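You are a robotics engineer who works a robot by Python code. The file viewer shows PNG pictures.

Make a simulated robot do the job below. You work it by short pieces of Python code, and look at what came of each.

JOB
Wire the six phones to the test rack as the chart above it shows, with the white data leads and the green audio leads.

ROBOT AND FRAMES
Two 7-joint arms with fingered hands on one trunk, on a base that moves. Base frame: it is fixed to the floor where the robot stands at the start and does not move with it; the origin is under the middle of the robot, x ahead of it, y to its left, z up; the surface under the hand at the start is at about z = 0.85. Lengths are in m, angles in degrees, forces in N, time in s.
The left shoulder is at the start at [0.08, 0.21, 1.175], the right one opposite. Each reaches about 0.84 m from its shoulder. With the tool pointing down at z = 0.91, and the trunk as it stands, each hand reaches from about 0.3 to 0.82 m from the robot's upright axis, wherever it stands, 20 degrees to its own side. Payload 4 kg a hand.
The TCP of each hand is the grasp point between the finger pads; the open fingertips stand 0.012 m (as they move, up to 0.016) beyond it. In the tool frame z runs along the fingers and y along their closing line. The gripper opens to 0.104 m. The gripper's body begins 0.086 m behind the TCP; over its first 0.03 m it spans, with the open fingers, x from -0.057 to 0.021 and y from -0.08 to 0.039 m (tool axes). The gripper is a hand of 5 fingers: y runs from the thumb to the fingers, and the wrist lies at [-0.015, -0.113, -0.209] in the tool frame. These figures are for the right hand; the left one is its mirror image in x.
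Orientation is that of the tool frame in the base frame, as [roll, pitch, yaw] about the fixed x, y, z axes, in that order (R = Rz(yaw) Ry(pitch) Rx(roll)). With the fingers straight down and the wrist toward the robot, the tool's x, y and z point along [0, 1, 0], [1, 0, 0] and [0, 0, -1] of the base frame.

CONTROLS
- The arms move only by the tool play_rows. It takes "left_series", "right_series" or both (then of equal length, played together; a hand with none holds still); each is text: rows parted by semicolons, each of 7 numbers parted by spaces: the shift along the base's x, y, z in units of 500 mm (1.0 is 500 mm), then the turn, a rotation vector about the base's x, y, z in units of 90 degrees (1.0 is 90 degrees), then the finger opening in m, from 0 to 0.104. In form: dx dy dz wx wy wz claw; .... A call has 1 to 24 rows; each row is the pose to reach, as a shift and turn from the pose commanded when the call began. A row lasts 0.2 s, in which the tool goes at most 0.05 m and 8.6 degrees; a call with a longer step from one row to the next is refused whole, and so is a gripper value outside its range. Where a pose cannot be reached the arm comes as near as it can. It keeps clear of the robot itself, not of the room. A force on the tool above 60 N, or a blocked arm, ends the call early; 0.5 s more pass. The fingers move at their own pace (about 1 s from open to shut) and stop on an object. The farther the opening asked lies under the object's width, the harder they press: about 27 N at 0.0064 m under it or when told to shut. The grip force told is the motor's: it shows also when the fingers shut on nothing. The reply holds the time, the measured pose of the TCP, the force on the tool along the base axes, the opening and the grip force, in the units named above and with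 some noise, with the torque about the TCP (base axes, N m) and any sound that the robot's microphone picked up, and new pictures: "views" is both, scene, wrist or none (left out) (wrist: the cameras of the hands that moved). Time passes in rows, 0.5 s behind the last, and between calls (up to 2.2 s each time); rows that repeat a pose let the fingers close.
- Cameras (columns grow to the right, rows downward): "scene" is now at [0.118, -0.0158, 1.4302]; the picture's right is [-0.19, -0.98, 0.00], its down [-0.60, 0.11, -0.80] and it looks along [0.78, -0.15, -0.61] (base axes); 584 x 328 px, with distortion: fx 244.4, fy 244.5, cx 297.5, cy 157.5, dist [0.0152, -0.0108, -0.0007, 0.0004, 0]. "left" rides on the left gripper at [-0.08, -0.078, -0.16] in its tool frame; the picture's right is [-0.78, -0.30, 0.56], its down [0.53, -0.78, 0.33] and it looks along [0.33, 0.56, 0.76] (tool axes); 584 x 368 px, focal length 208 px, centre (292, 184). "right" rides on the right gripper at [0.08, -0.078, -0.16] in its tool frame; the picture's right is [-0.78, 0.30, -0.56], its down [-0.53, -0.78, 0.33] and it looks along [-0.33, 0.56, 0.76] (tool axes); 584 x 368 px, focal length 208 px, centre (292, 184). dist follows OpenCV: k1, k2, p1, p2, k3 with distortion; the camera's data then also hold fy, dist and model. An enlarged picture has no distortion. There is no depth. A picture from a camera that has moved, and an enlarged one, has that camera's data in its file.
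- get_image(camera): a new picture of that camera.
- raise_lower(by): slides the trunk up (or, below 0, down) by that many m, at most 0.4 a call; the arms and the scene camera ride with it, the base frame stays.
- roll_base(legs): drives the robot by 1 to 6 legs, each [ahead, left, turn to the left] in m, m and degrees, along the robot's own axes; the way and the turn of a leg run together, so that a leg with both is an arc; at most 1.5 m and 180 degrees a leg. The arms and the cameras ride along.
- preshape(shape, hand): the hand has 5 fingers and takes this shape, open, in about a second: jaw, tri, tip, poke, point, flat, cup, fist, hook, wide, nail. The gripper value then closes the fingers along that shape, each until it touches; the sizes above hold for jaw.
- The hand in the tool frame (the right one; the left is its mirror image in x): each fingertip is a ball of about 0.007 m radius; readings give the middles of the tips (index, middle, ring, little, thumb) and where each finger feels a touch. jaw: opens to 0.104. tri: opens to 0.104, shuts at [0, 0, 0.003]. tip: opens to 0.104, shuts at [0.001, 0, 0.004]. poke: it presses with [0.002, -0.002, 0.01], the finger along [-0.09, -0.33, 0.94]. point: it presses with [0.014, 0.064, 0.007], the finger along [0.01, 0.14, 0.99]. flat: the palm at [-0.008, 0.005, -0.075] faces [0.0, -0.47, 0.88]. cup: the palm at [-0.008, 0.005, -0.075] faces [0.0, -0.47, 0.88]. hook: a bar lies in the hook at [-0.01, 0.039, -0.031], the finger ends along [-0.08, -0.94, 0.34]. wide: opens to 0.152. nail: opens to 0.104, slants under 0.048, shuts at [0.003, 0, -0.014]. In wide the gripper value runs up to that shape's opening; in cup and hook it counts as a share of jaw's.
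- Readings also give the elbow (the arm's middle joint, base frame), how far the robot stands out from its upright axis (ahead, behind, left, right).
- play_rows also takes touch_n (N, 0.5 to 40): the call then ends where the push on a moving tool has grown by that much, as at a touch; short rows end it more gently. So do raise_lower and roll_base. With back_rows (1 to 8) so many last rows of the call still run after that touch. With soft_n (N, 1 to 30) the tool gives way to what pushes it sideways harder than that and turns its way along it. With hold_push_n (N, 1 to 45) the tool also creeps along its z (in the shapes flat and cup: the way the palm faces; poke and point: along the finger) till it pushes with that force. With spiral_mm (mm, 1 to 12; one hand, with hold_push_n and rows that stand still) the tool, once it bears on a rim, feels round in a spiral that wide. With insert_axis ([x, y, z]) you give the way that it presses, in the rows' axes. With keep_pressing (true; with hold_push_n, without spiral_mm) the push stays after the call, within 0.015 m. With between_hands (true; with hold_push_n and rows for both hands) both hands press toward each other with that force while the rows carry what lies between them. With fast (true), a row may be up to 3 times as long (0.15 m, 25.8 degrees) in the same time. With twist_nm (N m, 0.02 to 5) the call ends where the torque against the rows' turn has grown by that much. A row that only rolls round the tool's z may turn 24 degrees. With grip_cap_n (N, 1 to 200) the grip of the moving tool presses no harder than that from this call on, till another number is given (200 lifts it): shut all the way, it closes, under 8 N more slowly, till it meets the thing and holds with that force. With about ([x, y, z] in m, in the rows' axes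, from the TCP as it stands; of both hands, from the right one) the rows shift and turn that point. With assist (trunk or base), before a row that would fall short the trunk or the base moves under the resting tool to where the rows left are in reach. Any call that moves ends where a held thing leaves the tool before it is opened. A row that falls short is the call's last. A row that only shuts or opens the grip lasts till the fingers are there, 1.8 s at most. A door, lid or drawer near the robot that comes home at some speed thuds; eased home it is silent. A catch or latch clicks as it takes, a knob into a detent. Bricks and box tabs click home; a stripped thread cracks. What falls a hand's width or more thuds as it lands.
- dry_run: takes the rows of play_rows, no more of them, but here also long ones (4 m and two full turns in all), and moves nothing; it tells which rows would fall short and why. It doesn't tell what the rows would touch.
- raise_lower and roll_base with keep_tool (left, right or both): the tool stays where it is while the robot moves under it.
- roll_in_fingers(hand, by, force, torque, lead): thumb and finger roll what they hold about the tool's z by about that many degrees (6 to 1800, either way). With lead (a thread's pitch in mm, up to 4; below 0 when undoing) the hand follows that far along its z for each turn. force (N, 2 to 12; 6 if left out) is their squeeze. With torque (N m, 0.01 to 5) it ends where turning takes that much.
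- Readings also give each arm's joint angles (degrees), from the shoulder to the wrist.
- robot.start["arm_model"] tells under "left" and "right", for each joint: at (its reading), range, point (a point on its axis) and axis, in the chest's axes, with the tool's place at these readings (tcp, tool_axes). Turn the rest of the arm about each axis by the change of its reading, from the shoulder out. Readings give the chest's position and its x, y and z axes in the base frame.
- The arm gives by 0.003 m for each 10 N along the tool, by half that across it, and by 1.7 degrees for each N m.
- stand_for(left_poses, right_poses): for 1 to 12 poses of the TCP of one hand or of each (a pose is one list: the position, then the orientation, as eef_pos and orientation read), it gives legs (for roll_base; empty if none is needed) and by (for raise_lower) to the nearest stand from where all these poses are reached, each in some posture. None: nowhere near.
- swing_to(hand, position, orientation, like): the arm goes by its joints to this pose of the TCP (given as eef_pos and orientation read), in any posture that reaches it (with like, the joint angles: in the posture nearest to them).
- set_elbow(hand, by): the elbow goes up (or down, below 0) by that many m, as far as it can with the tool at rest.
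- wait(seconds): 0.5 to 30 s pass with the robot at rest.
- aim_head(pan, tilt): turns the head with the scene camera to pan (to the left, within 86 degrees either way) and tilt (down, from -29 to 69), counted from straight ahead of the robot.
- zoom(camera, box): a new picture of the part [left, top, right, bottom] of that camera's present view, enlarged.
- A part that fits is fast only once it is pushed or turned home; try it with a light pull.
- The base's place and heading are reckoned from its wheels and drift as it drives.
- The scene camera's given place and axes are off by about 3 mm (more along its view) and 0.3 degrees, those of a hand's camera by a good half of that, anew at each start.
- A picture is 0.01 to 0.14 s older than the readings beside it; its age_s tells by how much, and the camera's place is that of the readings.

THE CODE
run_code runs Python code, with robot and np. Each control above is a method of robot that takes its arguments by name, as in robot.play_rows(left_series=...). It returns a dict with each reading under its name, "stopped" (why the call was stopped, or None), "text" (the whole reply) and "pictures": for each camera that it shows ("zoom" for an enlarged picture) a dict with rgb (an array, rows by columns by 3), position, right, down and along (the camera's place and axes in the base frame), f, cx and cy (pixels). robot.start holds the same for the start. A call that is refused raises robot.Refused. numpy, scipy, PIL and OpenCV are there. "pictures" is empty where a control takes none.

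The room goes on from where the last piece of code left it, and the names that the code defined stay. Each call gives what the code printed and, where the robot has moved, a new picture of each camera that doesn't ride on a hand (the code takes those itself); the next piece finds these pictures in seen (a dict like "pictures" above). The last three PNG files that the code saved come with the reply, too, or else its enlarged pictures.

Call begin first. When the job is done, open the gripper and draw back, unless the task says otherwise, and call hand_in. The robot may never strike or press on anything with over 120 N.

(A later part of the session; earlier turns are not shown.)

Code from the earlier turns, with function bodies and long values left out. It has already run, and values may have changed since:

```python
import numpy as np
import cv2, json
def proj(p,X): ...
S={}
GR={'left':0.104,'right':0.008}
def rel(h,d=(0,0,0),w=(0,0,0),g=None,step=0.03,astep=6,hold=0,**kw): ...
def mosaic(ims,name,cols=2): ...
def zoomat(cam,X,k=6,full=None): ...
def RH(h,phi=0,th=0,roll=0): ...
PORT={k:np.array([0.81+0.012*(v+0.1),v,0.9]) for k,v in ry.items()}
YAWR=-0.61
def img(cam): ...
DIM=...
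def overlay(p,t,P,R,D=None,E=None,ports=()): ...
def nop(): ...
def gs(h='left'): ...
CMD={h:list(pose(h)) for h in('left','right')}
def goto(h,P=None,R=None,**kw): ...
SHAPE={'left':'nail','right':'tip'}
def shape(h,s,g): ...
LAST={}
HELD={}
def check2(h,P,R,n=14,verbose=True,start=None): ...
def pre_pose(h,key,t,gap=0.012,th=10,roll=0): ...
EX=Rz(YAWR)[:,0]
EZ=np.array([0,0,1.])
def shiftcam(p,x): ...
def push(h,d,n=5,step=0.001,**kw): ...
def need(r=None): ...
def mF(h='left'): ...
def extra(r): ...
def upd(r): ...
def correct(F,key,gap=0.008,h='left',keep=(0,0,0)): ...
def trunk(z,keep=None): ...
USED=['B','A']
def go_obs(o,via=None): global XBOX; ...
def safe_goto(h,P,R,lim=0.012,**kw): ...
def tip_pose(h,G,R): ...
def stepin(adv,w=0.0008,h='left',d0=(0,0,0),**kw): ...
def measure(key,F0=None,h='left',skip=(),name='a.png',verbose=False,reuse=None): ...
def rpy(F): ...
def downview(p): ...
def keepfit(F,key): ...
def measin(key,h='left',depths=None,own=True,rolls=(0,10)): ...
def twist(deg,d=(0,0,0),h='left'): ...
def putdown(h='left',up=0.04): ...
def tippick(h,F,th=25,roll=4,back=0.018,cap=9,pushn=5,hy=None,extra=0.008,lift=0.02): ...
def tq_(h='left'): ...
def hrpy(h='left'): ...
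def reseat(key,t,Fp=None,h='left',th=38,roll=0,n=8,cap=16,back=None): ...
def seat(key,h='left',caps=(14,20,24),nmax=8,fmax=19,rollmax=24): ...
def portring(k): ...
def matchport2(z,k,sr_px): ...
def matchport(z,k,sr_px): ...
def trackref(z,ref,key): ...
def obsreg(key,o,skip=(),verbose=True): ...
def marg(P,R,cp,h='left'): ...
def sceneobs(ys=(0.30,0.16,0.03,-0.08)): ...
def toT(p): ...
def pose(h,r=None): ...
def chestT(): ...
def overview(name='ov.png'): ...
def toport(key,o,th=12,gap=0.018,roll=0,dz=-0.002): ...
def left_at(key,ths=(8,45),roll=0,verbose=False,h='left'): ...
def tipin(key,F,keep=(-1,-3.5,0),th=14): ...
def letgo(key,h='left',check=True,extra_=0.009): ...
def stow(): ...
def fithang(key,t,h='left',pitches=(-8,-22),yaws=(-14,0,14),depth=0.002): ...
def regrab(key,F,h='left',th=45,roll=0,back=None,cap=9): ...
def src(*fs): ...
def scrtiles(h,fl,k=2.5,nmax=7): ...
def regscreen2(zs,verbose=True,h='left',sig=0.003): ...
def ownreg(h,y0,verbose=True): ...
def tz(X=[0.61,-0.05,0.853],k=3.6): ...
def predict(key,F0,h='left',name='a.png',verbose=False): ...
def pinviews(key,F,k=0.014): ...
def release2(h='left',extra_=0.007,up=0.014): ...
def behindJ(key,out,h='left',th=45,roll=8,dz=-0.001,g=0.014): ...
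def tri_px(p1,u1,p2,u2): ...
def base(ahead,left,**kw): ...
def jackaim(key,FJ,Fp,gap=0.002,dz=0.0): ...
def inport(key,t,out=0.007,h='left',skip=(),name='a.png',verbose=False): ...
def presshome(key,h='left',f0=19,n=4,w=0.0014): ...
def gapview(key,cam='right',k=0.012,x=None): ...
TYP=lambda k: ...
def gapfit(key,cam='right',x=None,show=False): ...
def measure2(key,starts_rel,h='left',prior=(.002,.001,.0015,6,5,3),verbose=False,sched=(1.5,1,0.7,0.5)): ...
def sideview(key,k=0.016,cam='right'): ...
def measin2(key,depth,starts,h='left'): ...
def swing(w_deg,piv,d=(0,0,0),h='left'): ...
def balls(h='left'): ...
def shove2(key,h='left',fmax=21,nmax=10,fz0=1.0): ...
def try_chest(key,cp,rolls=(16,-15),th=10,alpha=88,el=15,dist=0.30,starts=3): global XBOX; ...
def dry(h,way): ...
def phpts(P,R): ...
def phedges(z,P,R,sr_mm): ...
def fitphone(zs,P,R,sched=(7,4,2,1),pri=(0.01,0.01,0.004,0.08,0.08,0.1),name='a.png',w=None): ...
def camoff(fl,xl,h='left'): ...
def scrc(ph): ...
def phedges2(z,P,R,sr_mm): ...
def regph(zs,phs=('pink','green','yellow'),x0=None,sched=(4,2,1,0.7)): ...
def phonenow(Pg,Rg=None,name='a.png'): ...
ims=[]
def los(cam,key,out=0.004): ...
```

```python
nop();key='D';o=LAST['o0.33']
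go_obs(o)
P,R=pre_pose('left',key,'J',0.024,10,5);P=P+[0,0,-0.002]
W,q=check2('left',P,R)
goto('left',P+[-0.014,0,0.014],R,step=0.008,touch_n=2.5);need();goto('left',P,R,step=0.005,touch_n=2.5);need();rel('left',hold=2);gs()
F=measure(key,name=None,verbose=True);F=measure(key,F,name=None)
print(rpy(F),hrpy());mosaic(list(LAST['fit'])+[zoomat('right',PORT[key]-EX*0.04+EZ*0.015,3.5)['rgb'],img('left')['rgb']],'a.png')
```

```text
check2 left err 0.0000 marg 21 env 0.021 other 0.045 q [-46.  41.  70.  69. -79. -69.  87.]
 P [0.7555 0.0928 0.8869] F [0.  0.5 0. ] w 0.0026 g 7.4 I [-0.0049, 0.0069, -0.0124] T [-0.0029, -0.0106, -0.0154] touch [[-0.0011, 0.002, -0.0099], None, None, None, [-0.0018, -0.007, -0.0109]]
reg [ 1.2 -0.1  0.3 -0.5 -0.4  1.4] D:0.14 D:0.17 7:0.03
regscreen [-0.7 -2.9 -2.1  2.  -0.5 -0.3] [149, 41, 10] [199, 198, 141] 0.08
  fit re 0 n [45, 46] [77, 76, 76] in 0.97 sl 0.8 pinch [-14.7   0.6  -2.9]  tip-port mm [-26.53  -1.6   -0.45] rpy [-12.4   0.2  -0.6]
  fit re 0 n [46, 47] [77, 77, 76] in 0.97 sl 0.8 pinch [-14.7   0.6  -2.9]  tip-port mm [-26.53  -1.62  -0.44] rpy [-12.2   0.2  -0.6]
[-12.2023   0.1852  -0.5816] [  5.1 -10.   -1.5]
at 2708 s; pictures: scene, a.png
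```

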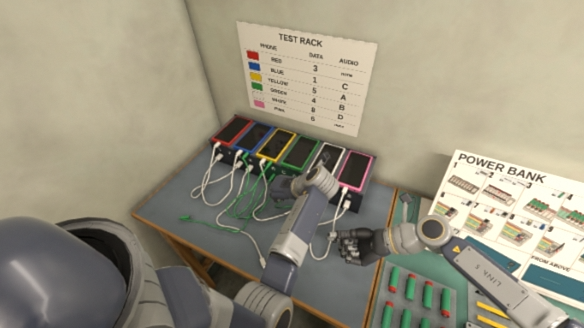

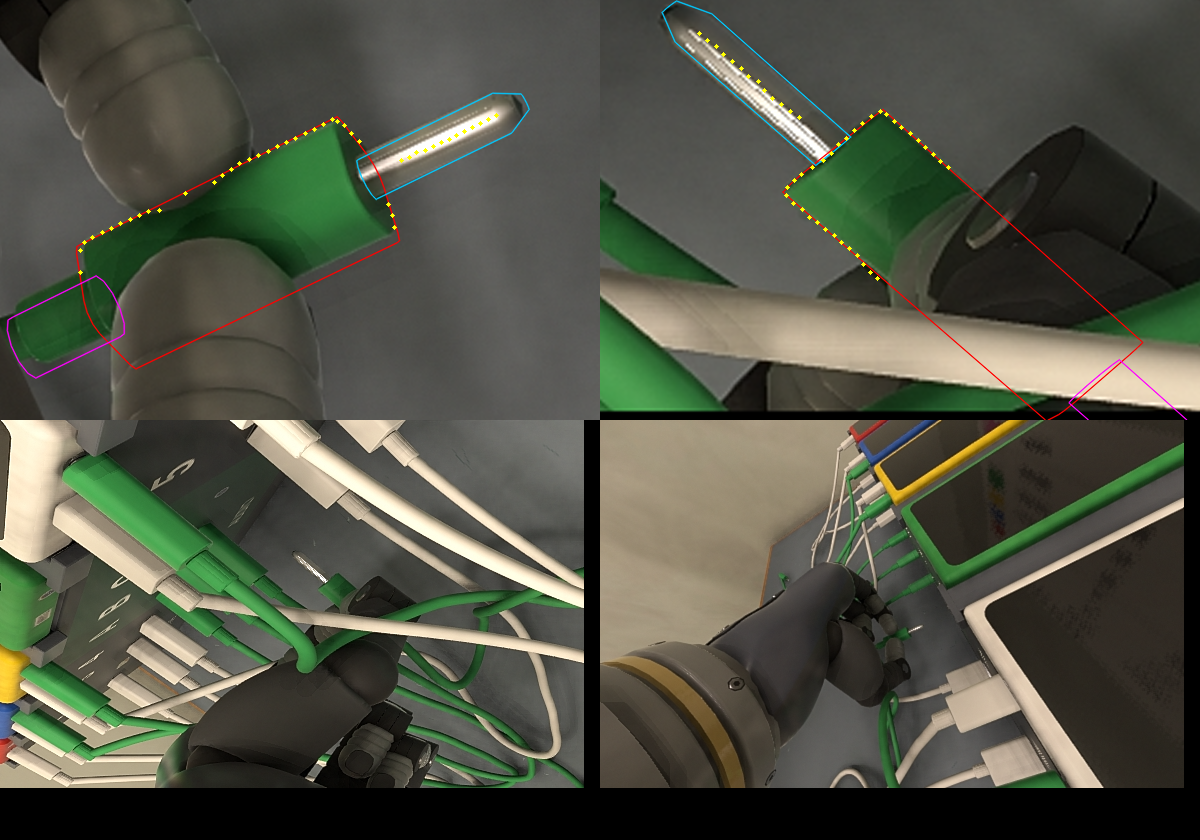

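```python
nop();key='D'
FJ=F;correct(F,key,0.014,keep=(0,-0.5,0));need();gs();Fp=predict(key,FJ,name=None)
if np.linalg.norm(mF('left'))<2: Fp=jackaim(key,FJ,Fp,gap=0.003);gs();print(hrpy())
mosaic([pinviews(key,Fp)[1],sideview(key),zoomat('right',PORT[key]-EX*0.03+EZ*0.02,3.5)['rgb'],zoomat('left',[0.78,0.04,0.93],2)['rgb']],'a.png')
```

```text
P [0.7667 0.0948 0.8857] F [-0.1  0.6 -0.8] w 0.0026 g 7.0 I [-0.0049, 0.0069, -0.0124] T [-0.0029, -0.0106, -0.0154] touch [[-0.0011, 0.0025, -0.0105], None, None, None, [-0.0016, -0.0062, -0.0109]]
  tip-port mm [-12.98   0.27  -1.49] rpy [-12.1   0.2  -0.6]
  tip-port mm [-3.05 -0.3   0.5 ] rpy [-12.2   0.2  -0.6]
 P [0.7771 0.0933 0.8875] F [-1.1  0.7  0.6] w 0.0026 g 6.9 I [-0.0049, 0.0069, -0.0124] T [-0.0029, -0.0106, -0.0154] touch [[-0.0009, 0.0019, -0.0094], None, None, None, [-0.0021, -0.0063, -0.0117]]
[  5.1 -10.3  -1.2]
at 2713 s; pictures: scene, a.png
```

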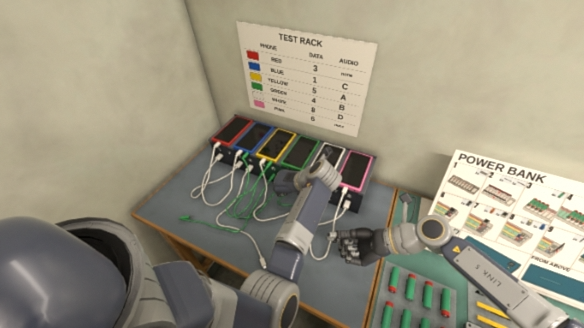

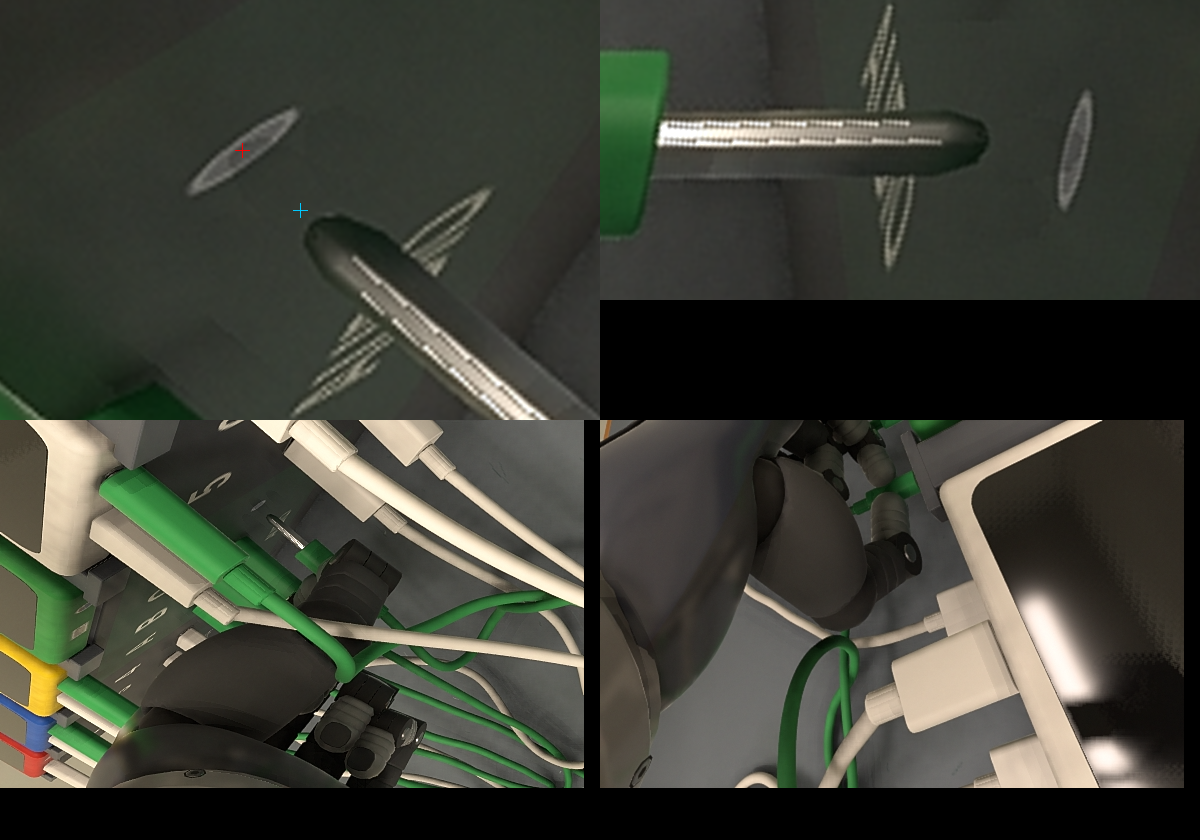

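```python
nop();key='D'
rel('left',(0.002,0.0002,-0.0005),hold=2);Fp=predict(key,FJ,name=None);im0=sideview(key)
push('left',0.011,n=3);im1=sideview(key)
mosaic([im0,im1],'a.png')
```

```text
tip-port mm [-1.48  0.21  0.05] rpy [-12.2   0.2  -0.6]
push stopped in row 10 (left hand): the force on the tool changed [] P [0.7871 0.0935 0.8872] F [-2.2  0.9  0.4] w 0.0026 g 6.6 I [-0.0049, 0.0069, -0.0124] T [-0.0029, -0.0106, -0.0154] touch [[-0.0015, 0.0023, -0.0105], None, None, None, [-0.0008, -0.0059, -0.0109]]
at 2716 s; pictures: scene, a.png
```

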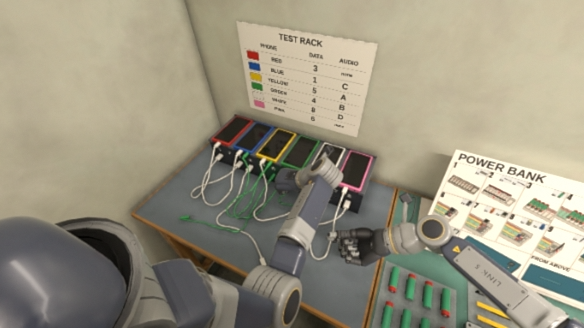

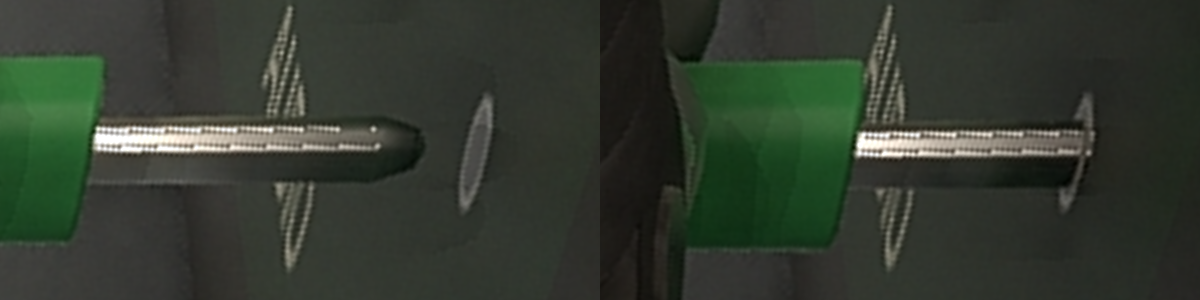

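```python
nop();key='D';ims=[]
for i,cap in enumerate((7,8,10,10)):
    stepin(0.0012,w=0.0005,grip_cap_n=cap);ims.append(sideview(key))
    if -mF('left')[0]>4.3: break
gs();mosaic(ims[-2:]+[zoomat('right',PORT[key]-EX*0.03+EZ*0.02,3.5)['rgb'],zoomat('left',[0.78,0.04,0.93],2)['rgb']],'a.png')
```

```text
F [-3.5 -0.2  0.1] g 7.0 T [-0.0029, -0.0106, -0.0154]  
  F [-3.3  0.1 -0. ] g 8.1 T [-0.0029, -0.0106, -0.0154]  
  F [-3.7  0.1  0.7] g 10.0 T [-0.0029, -0.0106, -0.0154]  
  F [-4.3 -0.1  0.3] g 10.3 T [-0.0029, -0.0106, -0.0154]  
 P [0.7912 0.0933 0.8867] F [-4.3 -0.1  0.3] w 0.0026 g 10.3 I [-0.0034, 0.0069, -0.0126] T [-0.0029, -0.0106, -0.0154] touch [[-0.001, 0.0024, -0.0101], None, None, None, [0.0003, -0.0062, -0.0109]]
at 2722 s; pictures: scene, a.png
```

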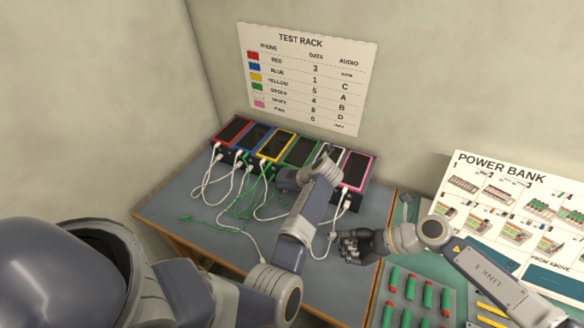

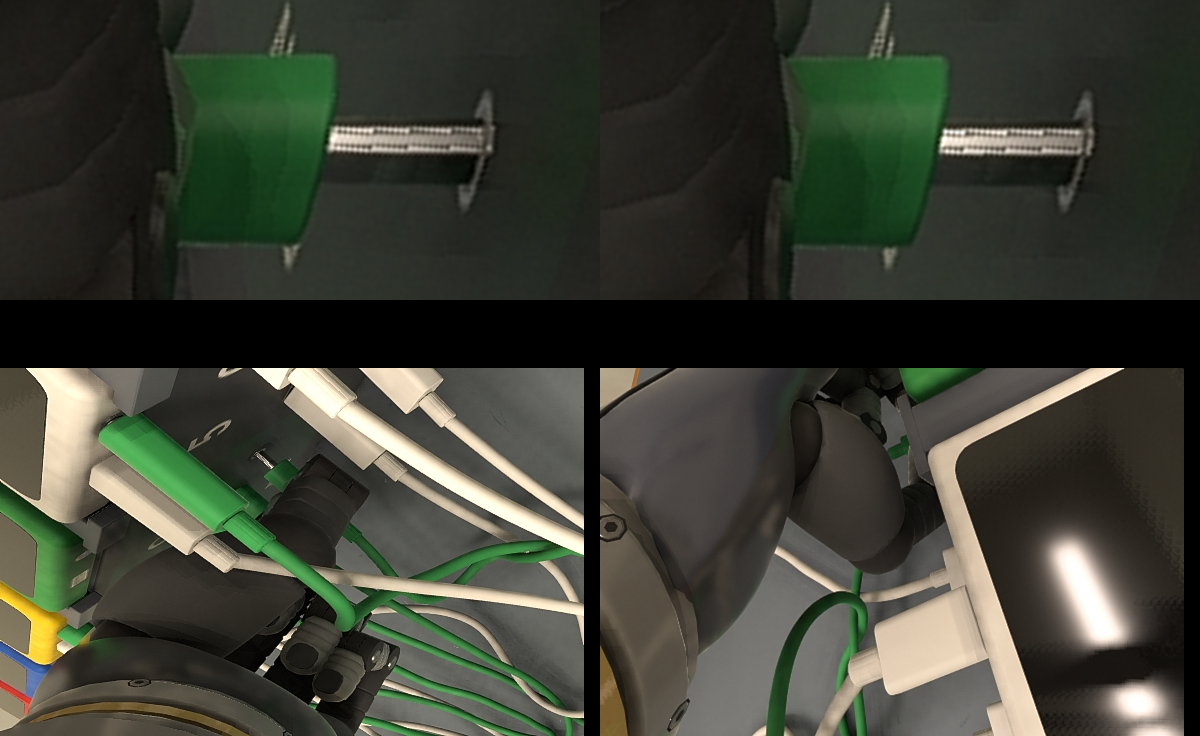

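```python
nop();key='D'
rel('left',(-0.001,0,0),step=0.003)
rel('left',g=0.009+0.006,hold=2);HELD.pop('left');gs()
rel('left',(-0.002,0.0,0.012),step=0.003,touch_n=2);rel('left',hold=2);gs();i0=zoomat('right',PORT[key]-EX*0.035+EZ*0.03,3)['rgb']
rel('left',(-0.016,0.008,0.016),step=0.004,touch_n=2);rel('left',hold=2);gs()
mosaic([i0,zoomat('right',PORT[key]-EX*0.035+EZ*0.03,3)['rgb'],zoomat('left',[0.77,0.04,0.93],2)['rgb'],sideview(key,k=0.03)],'a.png')
o=try_chest('D',chestT()[0],rolls=(0,-5),th=45,starts=3,dist=0.36,el=24,alpha=83);los(o['cam'],'D')
```

```text
P [0.7914 0.0933 0.8867] F [-1.1 -0.3  0.8] w 0.0158 g 0.1 I [-0.0027, 0.0153, -0.0141] T [-0.0033, -0.0154, -0.0152] touch [[0.0021, 0.0354, -0.0181], None, None, None, None]
 P [0.7883 0.0933 0.8997] F [ 0.1 -0.1 -0.1] w 0.0146 g 0.1 I [-0.0028, 0.015, -0.013] T [-0.0033, -0.0154, -0.0152] touch [None, None, None, None, None]
 P [0.7724 0.1015 0.9145] F [-0.2 -0.4  0.3] w 0.0146 g 0.0 I [-0.0028, 0.015, -0.013] T [-0.0033, -0.0154, -0.0152] touch [None, None, None, None, None]
[ 0.2197 -0.1845  1.3118] [(np.float64(0.0), 48), (np.float64(0.0), 51)] cost 0.0 a 83 e 24 D 0.36 uv [130. 115.] cl 0.035 sl 0.040 m 51 cam [ 0.759 -0.239  1.045] P [ 0.641 -0.109  0.96 ] q [ 32.  54. -96.  73. -69.  55. -89.]
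[('8', 85, -30), ('pinkC', 14, -28), ('6', 45, -18), ('5', 25, -11), ('whiteC', -29, -15), ('whiteJ', -17, -18)]
at 2729 s; pictures: scene, a.png
```

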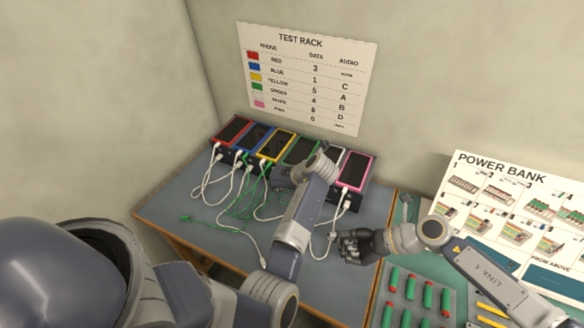

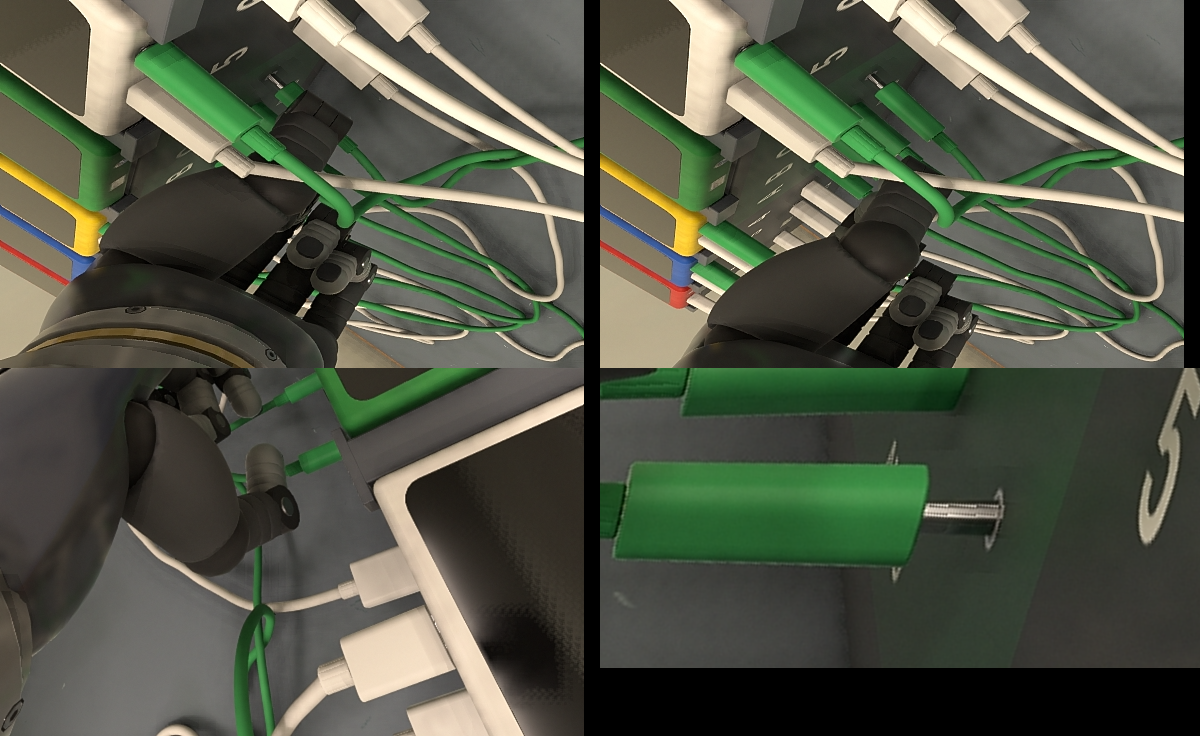

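```python
nop();key='D'
rel('left',(-0.02,0.008,0.07),step=0.005,touch_n=2);need()
go_obs(o)
rel('left',g=0.014,grip_cap_n=4);shape('left','tip',0.012)
R=RH('left',YAWR,45,-4);G=PORT[key]-EX*(0.0065+0.024+0.006+0.006)+[0,0.001,0.022]
W,q=check2('left',tip_pose('left',G+[-0.01,0.004,0.06],R),R)
if W[0]<0.002 and W[3]>0.015:
    goto('left',tip_pose('left',G+[-0.01,0.004,0.06],R),R,step=0.015,hold=1);need()
    goto('left',tip_pose('left',G,R),R,step=0.005,touch_n=2);rel('left',hold=2);gs()
    Fp=inport(key,'J',0.0065,name=None);LAST['ip']=[overlay(p,'J',Fp['P'],Fp['R'],Fp['D'],e) for p,e in zip(Fp['views'],Fp['E'])]
    mosaic(LAST['ip']+[zoomat('right',PORT[key]-EX*0.06+EZ*0.03,2.5)['rgb'],img('left')['rgb']],'a.png')
```

```text
check2 left err 0.0000 marg 24 env 0.040 other 0.111 q [-65.  18.  70. 101. -48. -63. 101.]
 P [0.7639 0.089  0.9211] F [ 0.2  0.1 -0.4] w 0.0126 g 0.0 I [-0.0005, 0.0132, 0.0041] T [-0.0002, -0.0142, 0.0035] touch [None, None, None, None, None]
reg [ 0.7  0.8  0.6  0.1 -0.4  0.2] 7:0.01 greenC:0.01
  inport D: face-port mm [-5.88  0.17  0.31] rpy [-7.8  0.5 -1.3] n [63, 88] [117, 116, 112] off [-0.8 -1.9 -1.1]
at 2742 s; pictures: scene, a.png
```

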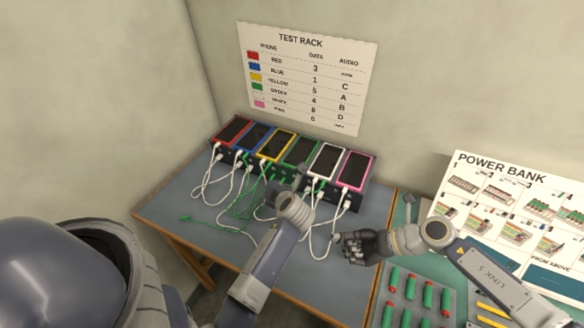

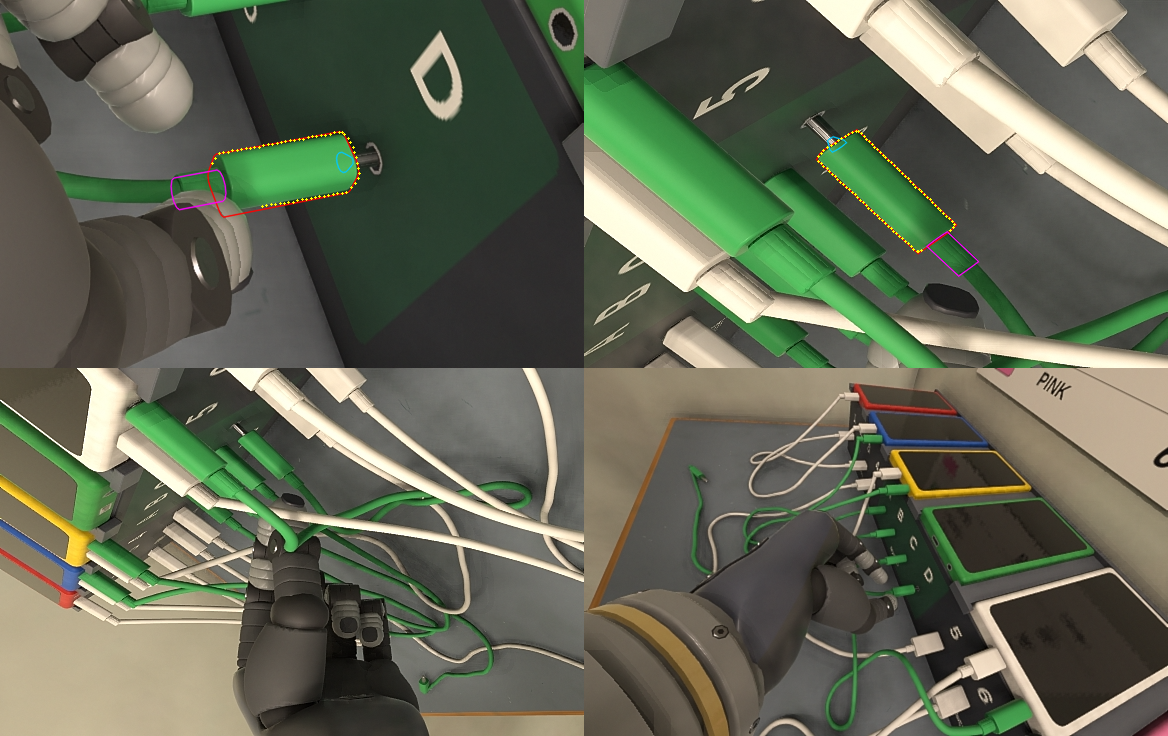

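```python
nop();key='D'
G=Fp['P']-Fp['R'][:,0]*(0.024+0.006);G[1]=0.5*(G[1]+PORT[key][1]);G=G-Fp['off']+[0,0,-0.001]
goto('left',tip_pose('left',G+[-0.002,-0.001,0.008],R),R,step=0.008);goto('left',tip_pose('left',G,R),R,step=0.004);need()
rel('left',g=0,hold=2,grip_cap_n=12);gs()
def ballrel(Fp,L=0.024):
    P,R=pose('left');ft=S['left_fingertips'];o=[((P+R@np.array(ft[i]))+Fp['off']-(Fp['P']-Fp['R'][:,0]*L))*1000 for i in(0,4)];print('index',o[0].round(1),'thumb',o[1].round(1));return o
ballrel(Fp)
mosaic([sideview(key,k=0.04),zoomat('left',PORT[key]-EX*0.028,5)['rgb']],'a.png')
```

```text
P [0.7702 0.0908 0.8997] F [-0.9  0.1 -0. ] w 0.0 g 5.1 I [-0.0026, 0.0047, 0.0038] T [-0.0012, -0.0063, 0.0043] touch [[-0.0053, 0.0016, 0.0077], None, None, None, [-0.0037, -0.0035, 0.0073]]
index [-7.1  3.5 -1. ] thumb [-7.7 -7.6 -1.6]
at 2745 s; pictures: scene, a.png
```

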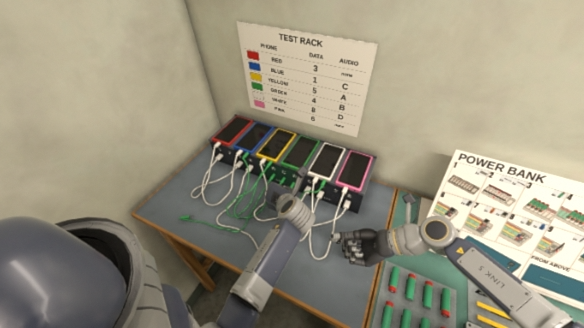

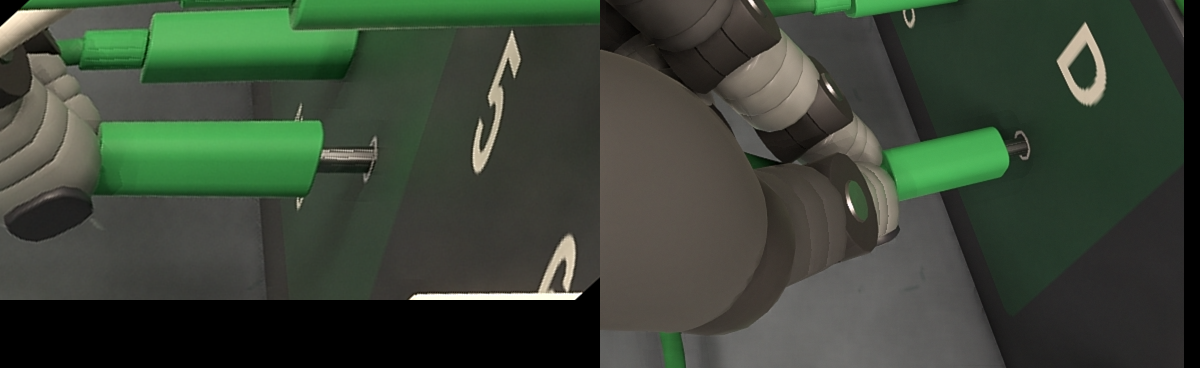

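```python
nop();key='D'
rel('left',(0,-0.002,0.0004),hold=1)
sn=shove2(key,nmax=9);print(sn)
if sn: presshome(key,f0=19,n=2)
mosaic([sideview(key,k=0.03),zoomat('left',PORT[key]-EX*0.02,5)['rgb']],'a.png')
```

```text
F [-4.5  0.   0.9] P [0.7709 0.0882 0.8989] tI None tT None  
   F [-8.5  0.5  0.6] P [0.7736 0.0889 0.8983] tI None tT None  
   F [-8.   0.7  1. ] P [0.7768 0.0894 0.8989] tI None tT None  
   >> ['heard: snap']
   F [-9.7  0.3  1.7] P [0.7781 0.0899 0.8984] tI [-0.0038, 0.0005, 0.0048] tT None snap 
   F [-16.5   0.3   2.6] P [0.7785 0.0903 0.8983] tI [-0.0032, 0.0019, 0.0058] tT None  
True
   F [-19.1  -0.7   1.9] x 0.7796  
   F [-18.4  -0.9   1.8] x 0.7796
at 2755 s; pictures: scene, a.png
```

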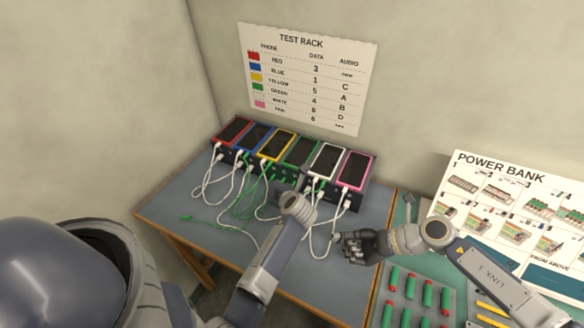

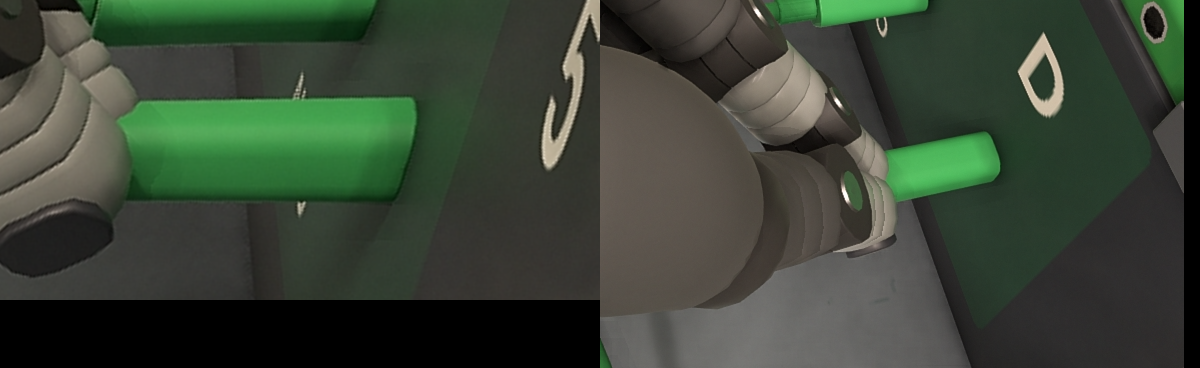

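```python
def leave2(key,h='left',g=0.016,dy=0.0):
    f=max(-mF(h)@EX,0);rel(h,-EX*max(0.0005,(f-2)*0.0005),step=0.003,hold=2);gs(h)
    rel(h,g=g,hold=3);CMD[h]=list(pose(h));gs(h);ims=[zoomat(h,PORT[key]-EX*0.03,3.5)['rgb']]
    for d in((-0.004,dy,0.002),(-0.001,0,0.005),(-0.002,0,0.008),(-0.004,0,0.012)):
        rel(h,d,step=0.002,touch_n=1.5);stp=S['stopped'];rel(h,hold=3);gs(h)
        if stp or np.linalg.norm(mF(h))>1.3: ims.append(zoomat(h,PORT[key]-EX*0.03,3.5)['rgb']);print('CHECK');return False,ims
    ims.append(zoomat(h,PORT[key]-EX*0.03,3.5)['rgb']);return True,ims
nop();key='D'
ok,ims=leave2(key);USED.append(key);print(ok)
mosaic(ims+[zoomat('right',PORT[key]-EX*0.04+EZ*0.02,3)['rgb'],gapview(key)],'a.png')
```

```text
P [0.7779 0.0898 0.8992] F [-3.2  1.4  0.9] w 0.0 g 11.8 I [-0.0017, 0.0009, 0.0028] T [-0.0005, -0.0058, 0.0042] touch [None, None, None, None, None]
 P [0.7787 0.0888 0.8991] F [-1.2  0.1  0.2] w 0.0169 g 0.1 I [0.0, 0.0156, 0.0037] T [0.0003, -0.0157, 0.0029] touch [None, None, None, None, None]
 P [0.7744 0.0884 0.9015] F [ 0.2 -0.4 -0. ] w 0.0168 g 0.0 I [0.0, 0.0156, 0.0037] T [0.0003, -0.0157, 0.0029] touch [None, None, None, None, None]
 P [0.7752 0.0881 0.9069] F [ 0.1 -0.   0.3] w 0.0168 g 0.0 I [0.0, 0.0156, 0.0037] T [0.0003, -0.0157, 0.0029] touch [None, None, None, None, None]
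 P [0.7718 0.0881 0.9149] F [-0.2 -0.1 -0.4] w 0.0168 g 0.1 I [0.0, 0.0156, 0.0037] T [0.0003, -0.0157, 0.0029] touch [None, None, None, None, None]
 P [0.7673 0.0875 0.9275] F [ 0.2  0.  -0.1] w 0.0168 g 0.1 I [0.0, 0.0156, 0.0037] T [0.0003, -0.0157, 0.0029] touch [None, None, None, None, None]
True
at 2766 s; pictures: scene, a.png
```

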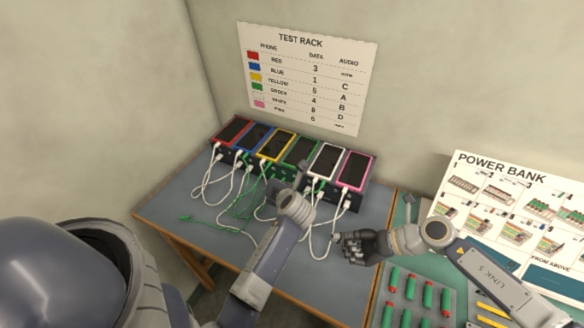

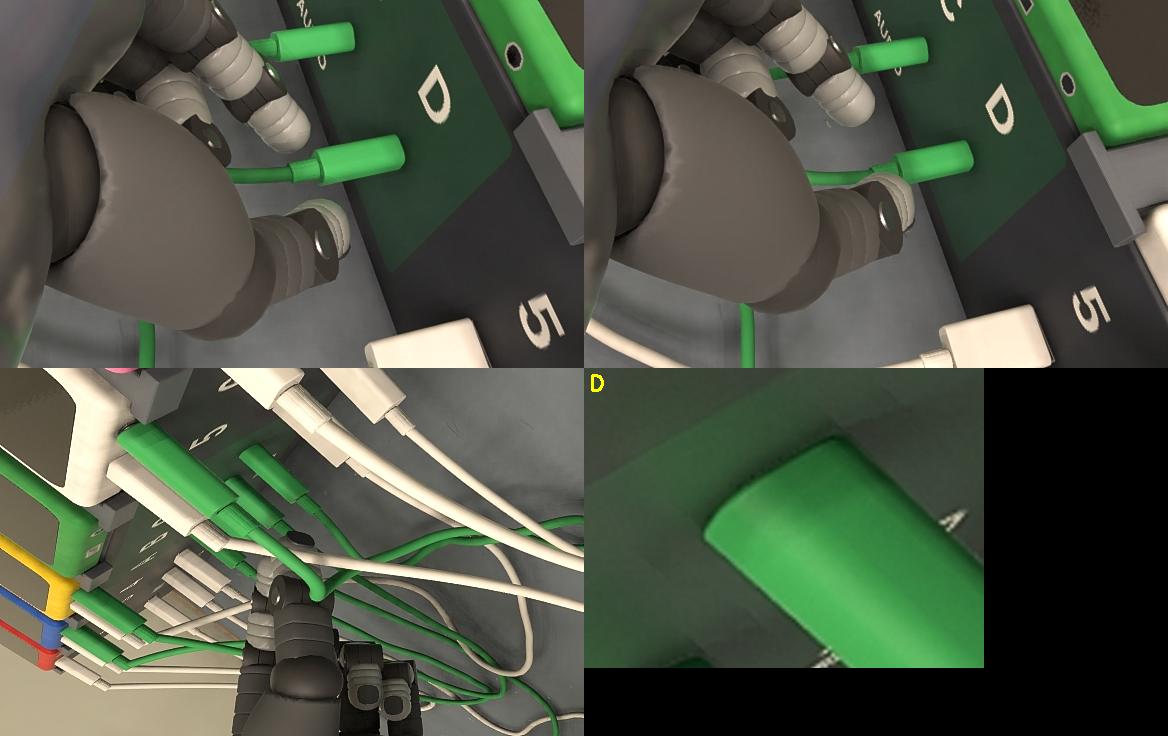

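```python
nop()
rel('left',(-0.012,0.006,0.05),step=0.005,touch_n=1.8);need();rel('left',(-0.005,0,0.03),step=0.01,hold=1)
safe_goto('right',(0.60,-0.25,1.04),CMD['right'][1])
def topgap(key,f,h='left',k=0.014):
    X=PORT[key]-EX*0.003;z=zoomat(h,X,6,f);z=shiftcam(z,LAST['xl']);u=proj(z,X);ppm=z['f']/((X-z['position'])@z['along']);s=200/(k*ppm)
    e=proj(z,X+EX*0.005)-u;e/=np.linalg.norm(e);n=np.array([-e[1],e[0]]);A=s*np.array([e,n]);M=np.c_[A,np.array([200,150])-A@u]
    im=cv2.warpAffine(z['rgb'],M,(400,300),flags=cv2.INTER_CUBIC);im=(255*(im/255.)**0.7).astype(np.uint8)
    d=z['position']-PORT[key];cv2.putText(im,f"{key} {np.degrees(np.arctan2(-d[0],np.hypot(d[1],d[2]))):.1f}deg",(5,22),0,0.6,(255,255,0),2)
    sc=np.linalg.norm(A@(proj(z,X+EX*0.001)-u));cv2.line(im,(10,290),(10+int(round(2*sc)),290),(255,255,0),3);return im
def topshot(y,keys,x=0.803,z=1.0,hy=-20):
    R=RH('left',hy,12);c=R@np.array([-0.08,-0.078,-0.16]);P=np.array([x+(y-0.1)*0.0106-c[0],y-c[1],z])
    safe_goto('left',P,R,hold=2);f,LAST['xl']=ownreg('left',y,False);return [topgap(k,f) for k in keys],f
ims,f=topshot(0.0,('5','6','D','C','whiteJ','whiteC','B','8','pinkC'))
mosaic(ims,'a.png',cols=3)
```

```text
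at 2773 s; pictures: scene, a.png
```

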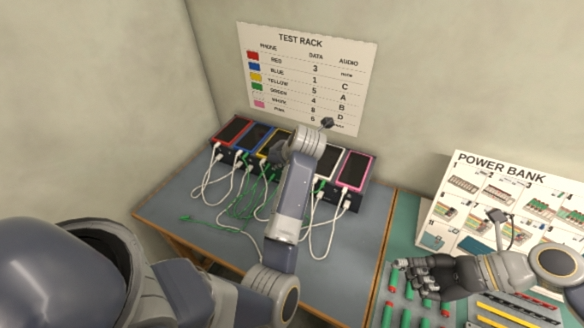

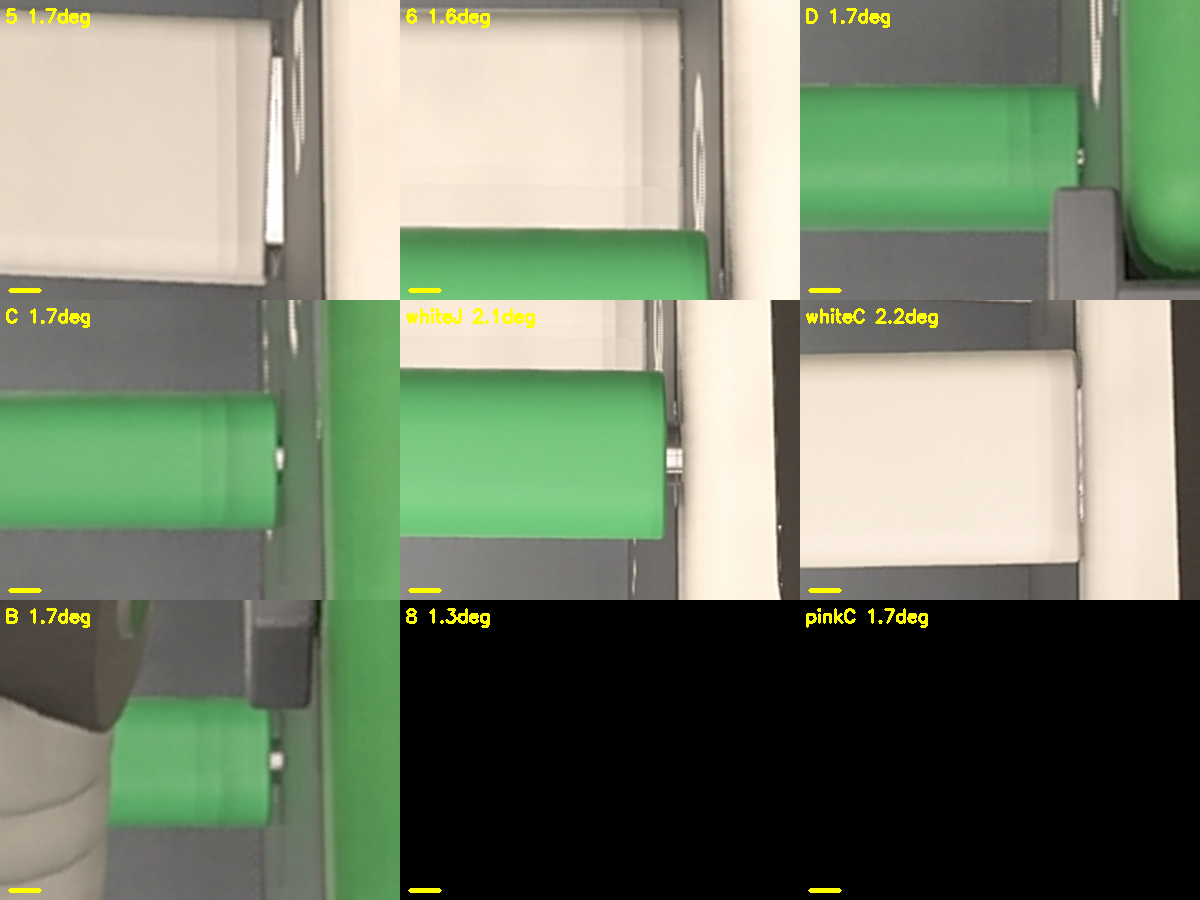

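```python
nop()
ims,f=topshot(-0.075,('8','pinkC'),hy=-40,z=1.01)
i2,f=topshot(0.15,('B','A','yellowJ','yellowC','4'),hy=-40,z=1.01);ims+=i2
i2,f=topshot(0.26,('4','3','blueJ','blueC','A'),hy=-45,z=1.01);ims+=i2
mosaic(ims,'a.png',cols=3);print(S['left_joint angles'])
```

```text
[19.3, 53.2, 32.3, 58.3, -14.5, -68.3, 1.1]
at 2779 s; pictures: scene, a.png
```

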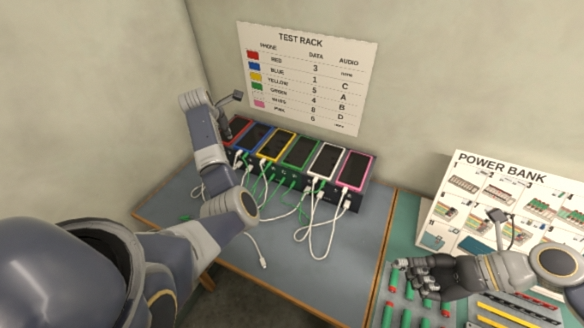

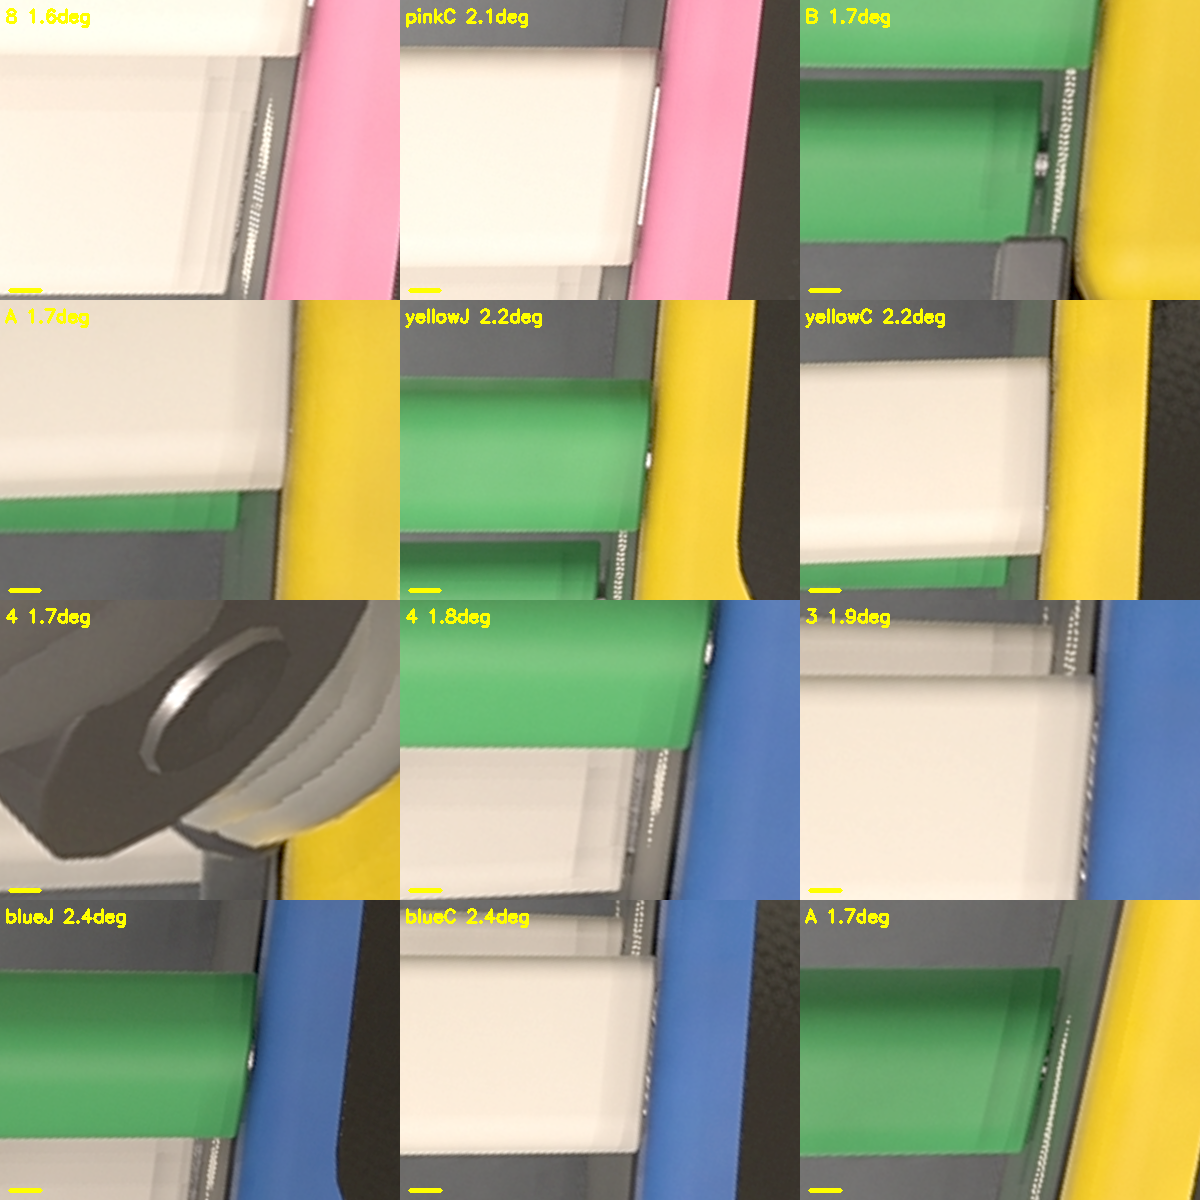

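```python
nop()
safe_goto('left',(0.72,0.22,1.02),RH('left',-35,15));safe_goto('left',(0.62,0.10,1.02),RH('left',-10,30))
rel('left',g=0.014,grip_cap_n=200)
r=upd(robot.preshape(shape='point',hand='left'));SHAPE['left']='point';extra(r);print(S['left_fingertips'],S['left_grip_width'],S['left_grasp_force']);GR['left']=0.104
rel('left',hold=2);print(S['left_fingertips'],S['left_grip_width'],S['left_grasp_force'])
P=pose('left')[0]
mosaic([img('left')['rgb'],zoomat('right',P+[-0.02,0,0.03],1.6)['rgb'],tz(P+[-0.02,0.0,0.02],3)],'a.png');print(DIM)
```

```text
[[-0.0138, 0.066, -0.0023], [0.0101, -0.0066, -0.0548], [0.0243, -0.0112, -0.0565], [0.0384, -0.0108, -0.0615], [-0.0197, 0.0325, -0.0284]] 0.0 0.0
[[-0.0147, 0.0625, 0.0], [0.0099, -0.0075, -0.0571], [0.0247, -0.0095, -0.0631], [0.0374, -0.01, -0.0675], [-0.0176, 0.0307, -0.027]] 0.0 0.0
{'A': {'L': 0.026, 'w': 0.016, 't': 0.0085, 'rc': 0.0019, 'ls': 0.009, 'ws': 0.012, 'ts': 0.0045, 'lr': 0.008, 'rr': 0.0027}, 'C': {'L': 0.022, 'w': 0.0124, 't': 0.007, 'rc': 0.0017, 'ls': 0.0066, 'ws': 0.0083, 'ts': 0.0025, 'lr': 0.008, 'rr': 0.0027}, 'J': {'L': 0.024, 'w': 0.009, 't': 0.009, 'rc': 0.002, 'ls': 0.014, 'ws': 0.0035, 'ts': 0.0035, 'lr': 0.008, 'rr': 0.0027}}
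at 2785 s; pictures: scene, a.png
```

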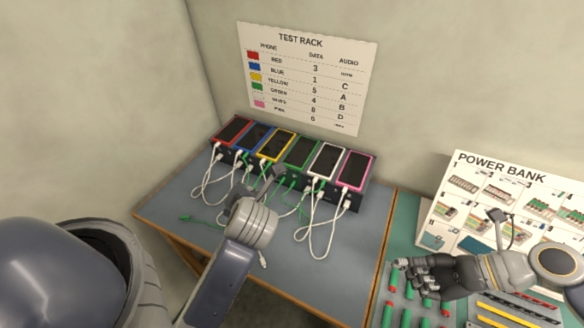

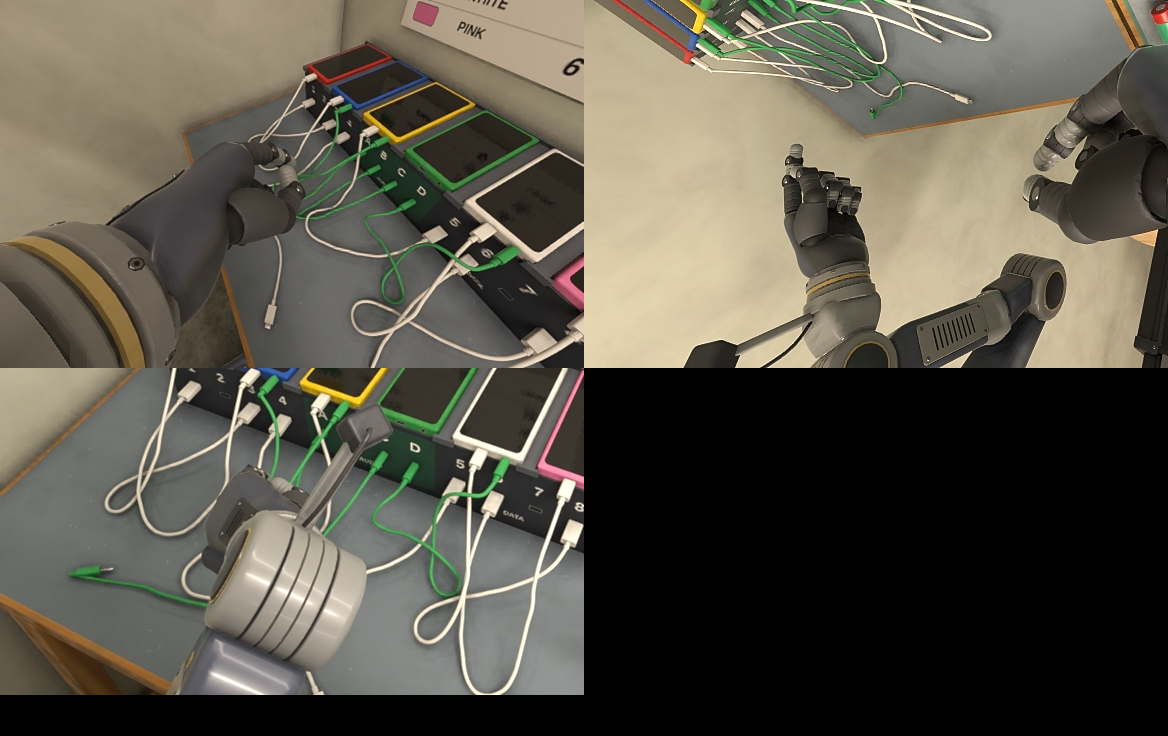

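```python
def ballpose(X,R,h='left'): return np.array(X)-R@np.array(S[h+'_fingertips'][0])
def ballnow(h='left'):
    P,R=pose(h);return P+R@np.array(S[h+'_fingertips'][0])
nop();key='B';R=RH('left',16,35,0)
XB_=PORT[key]-EX*(0.0009+0.024+0.007)
back=-R[:,2]
way=[XB_+[-0.008,-0.012,0.004]+back*0.11,XB_+[-0.008,-0.004,0.004]+back*0.03]
for X in way: check2('left',ballpose(X,R),R)
safe_goto('left',ballpose(way[0],R),R,hold=1)
goto('left',ballpose(way[1],R),R,step=0.005,touch_n=1.8);rel('left',hold=2);gs()
fl,xl=ownreg('left',0.17);off=camoff(fl,xl);print(off,ballnow(),S['left_joint angles'])
mosaic([fl['rgb'],zoomat('left',XB_,3.5,fl)['rgb'],tz(XB_,5),zoomat('right',XB_+[-0.03,0,0.02],3.5)['rgb']],'a.png')
```

```text
check2 left err 0.0000 marg 20 env 0.073 other 0.127 q [-57.  24.  53.  95. -65. -87. 111.]
check2 left err 0.0000 marg 21 env 0.028 other 0.129 q [-44.  25.  47.  78. -64. -76. 120.]
 P [0.7624 0.0967 0.9181] F [ 0.2 -0.2 -0.2] w 0.0 g 0.1 I [-0.0147, 0.0625, 0.0] T [-0.0176, 0.0307, -0.027] touch [None, None, None, None, None]
reg [ 0.  -1.3 -0.7 -0.6  0.1  0.2] greenC:0.02 greenJ:0.03 greenC:0.01
[ 0.0014 -0.0017 -0.0007] [0.7569 0.1601 0.9264] [-26.6, 20.0, 20.7, 79.0, -54.0, -83.6, 123.6]
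at 2792 s; pictures: scene, a.png
```

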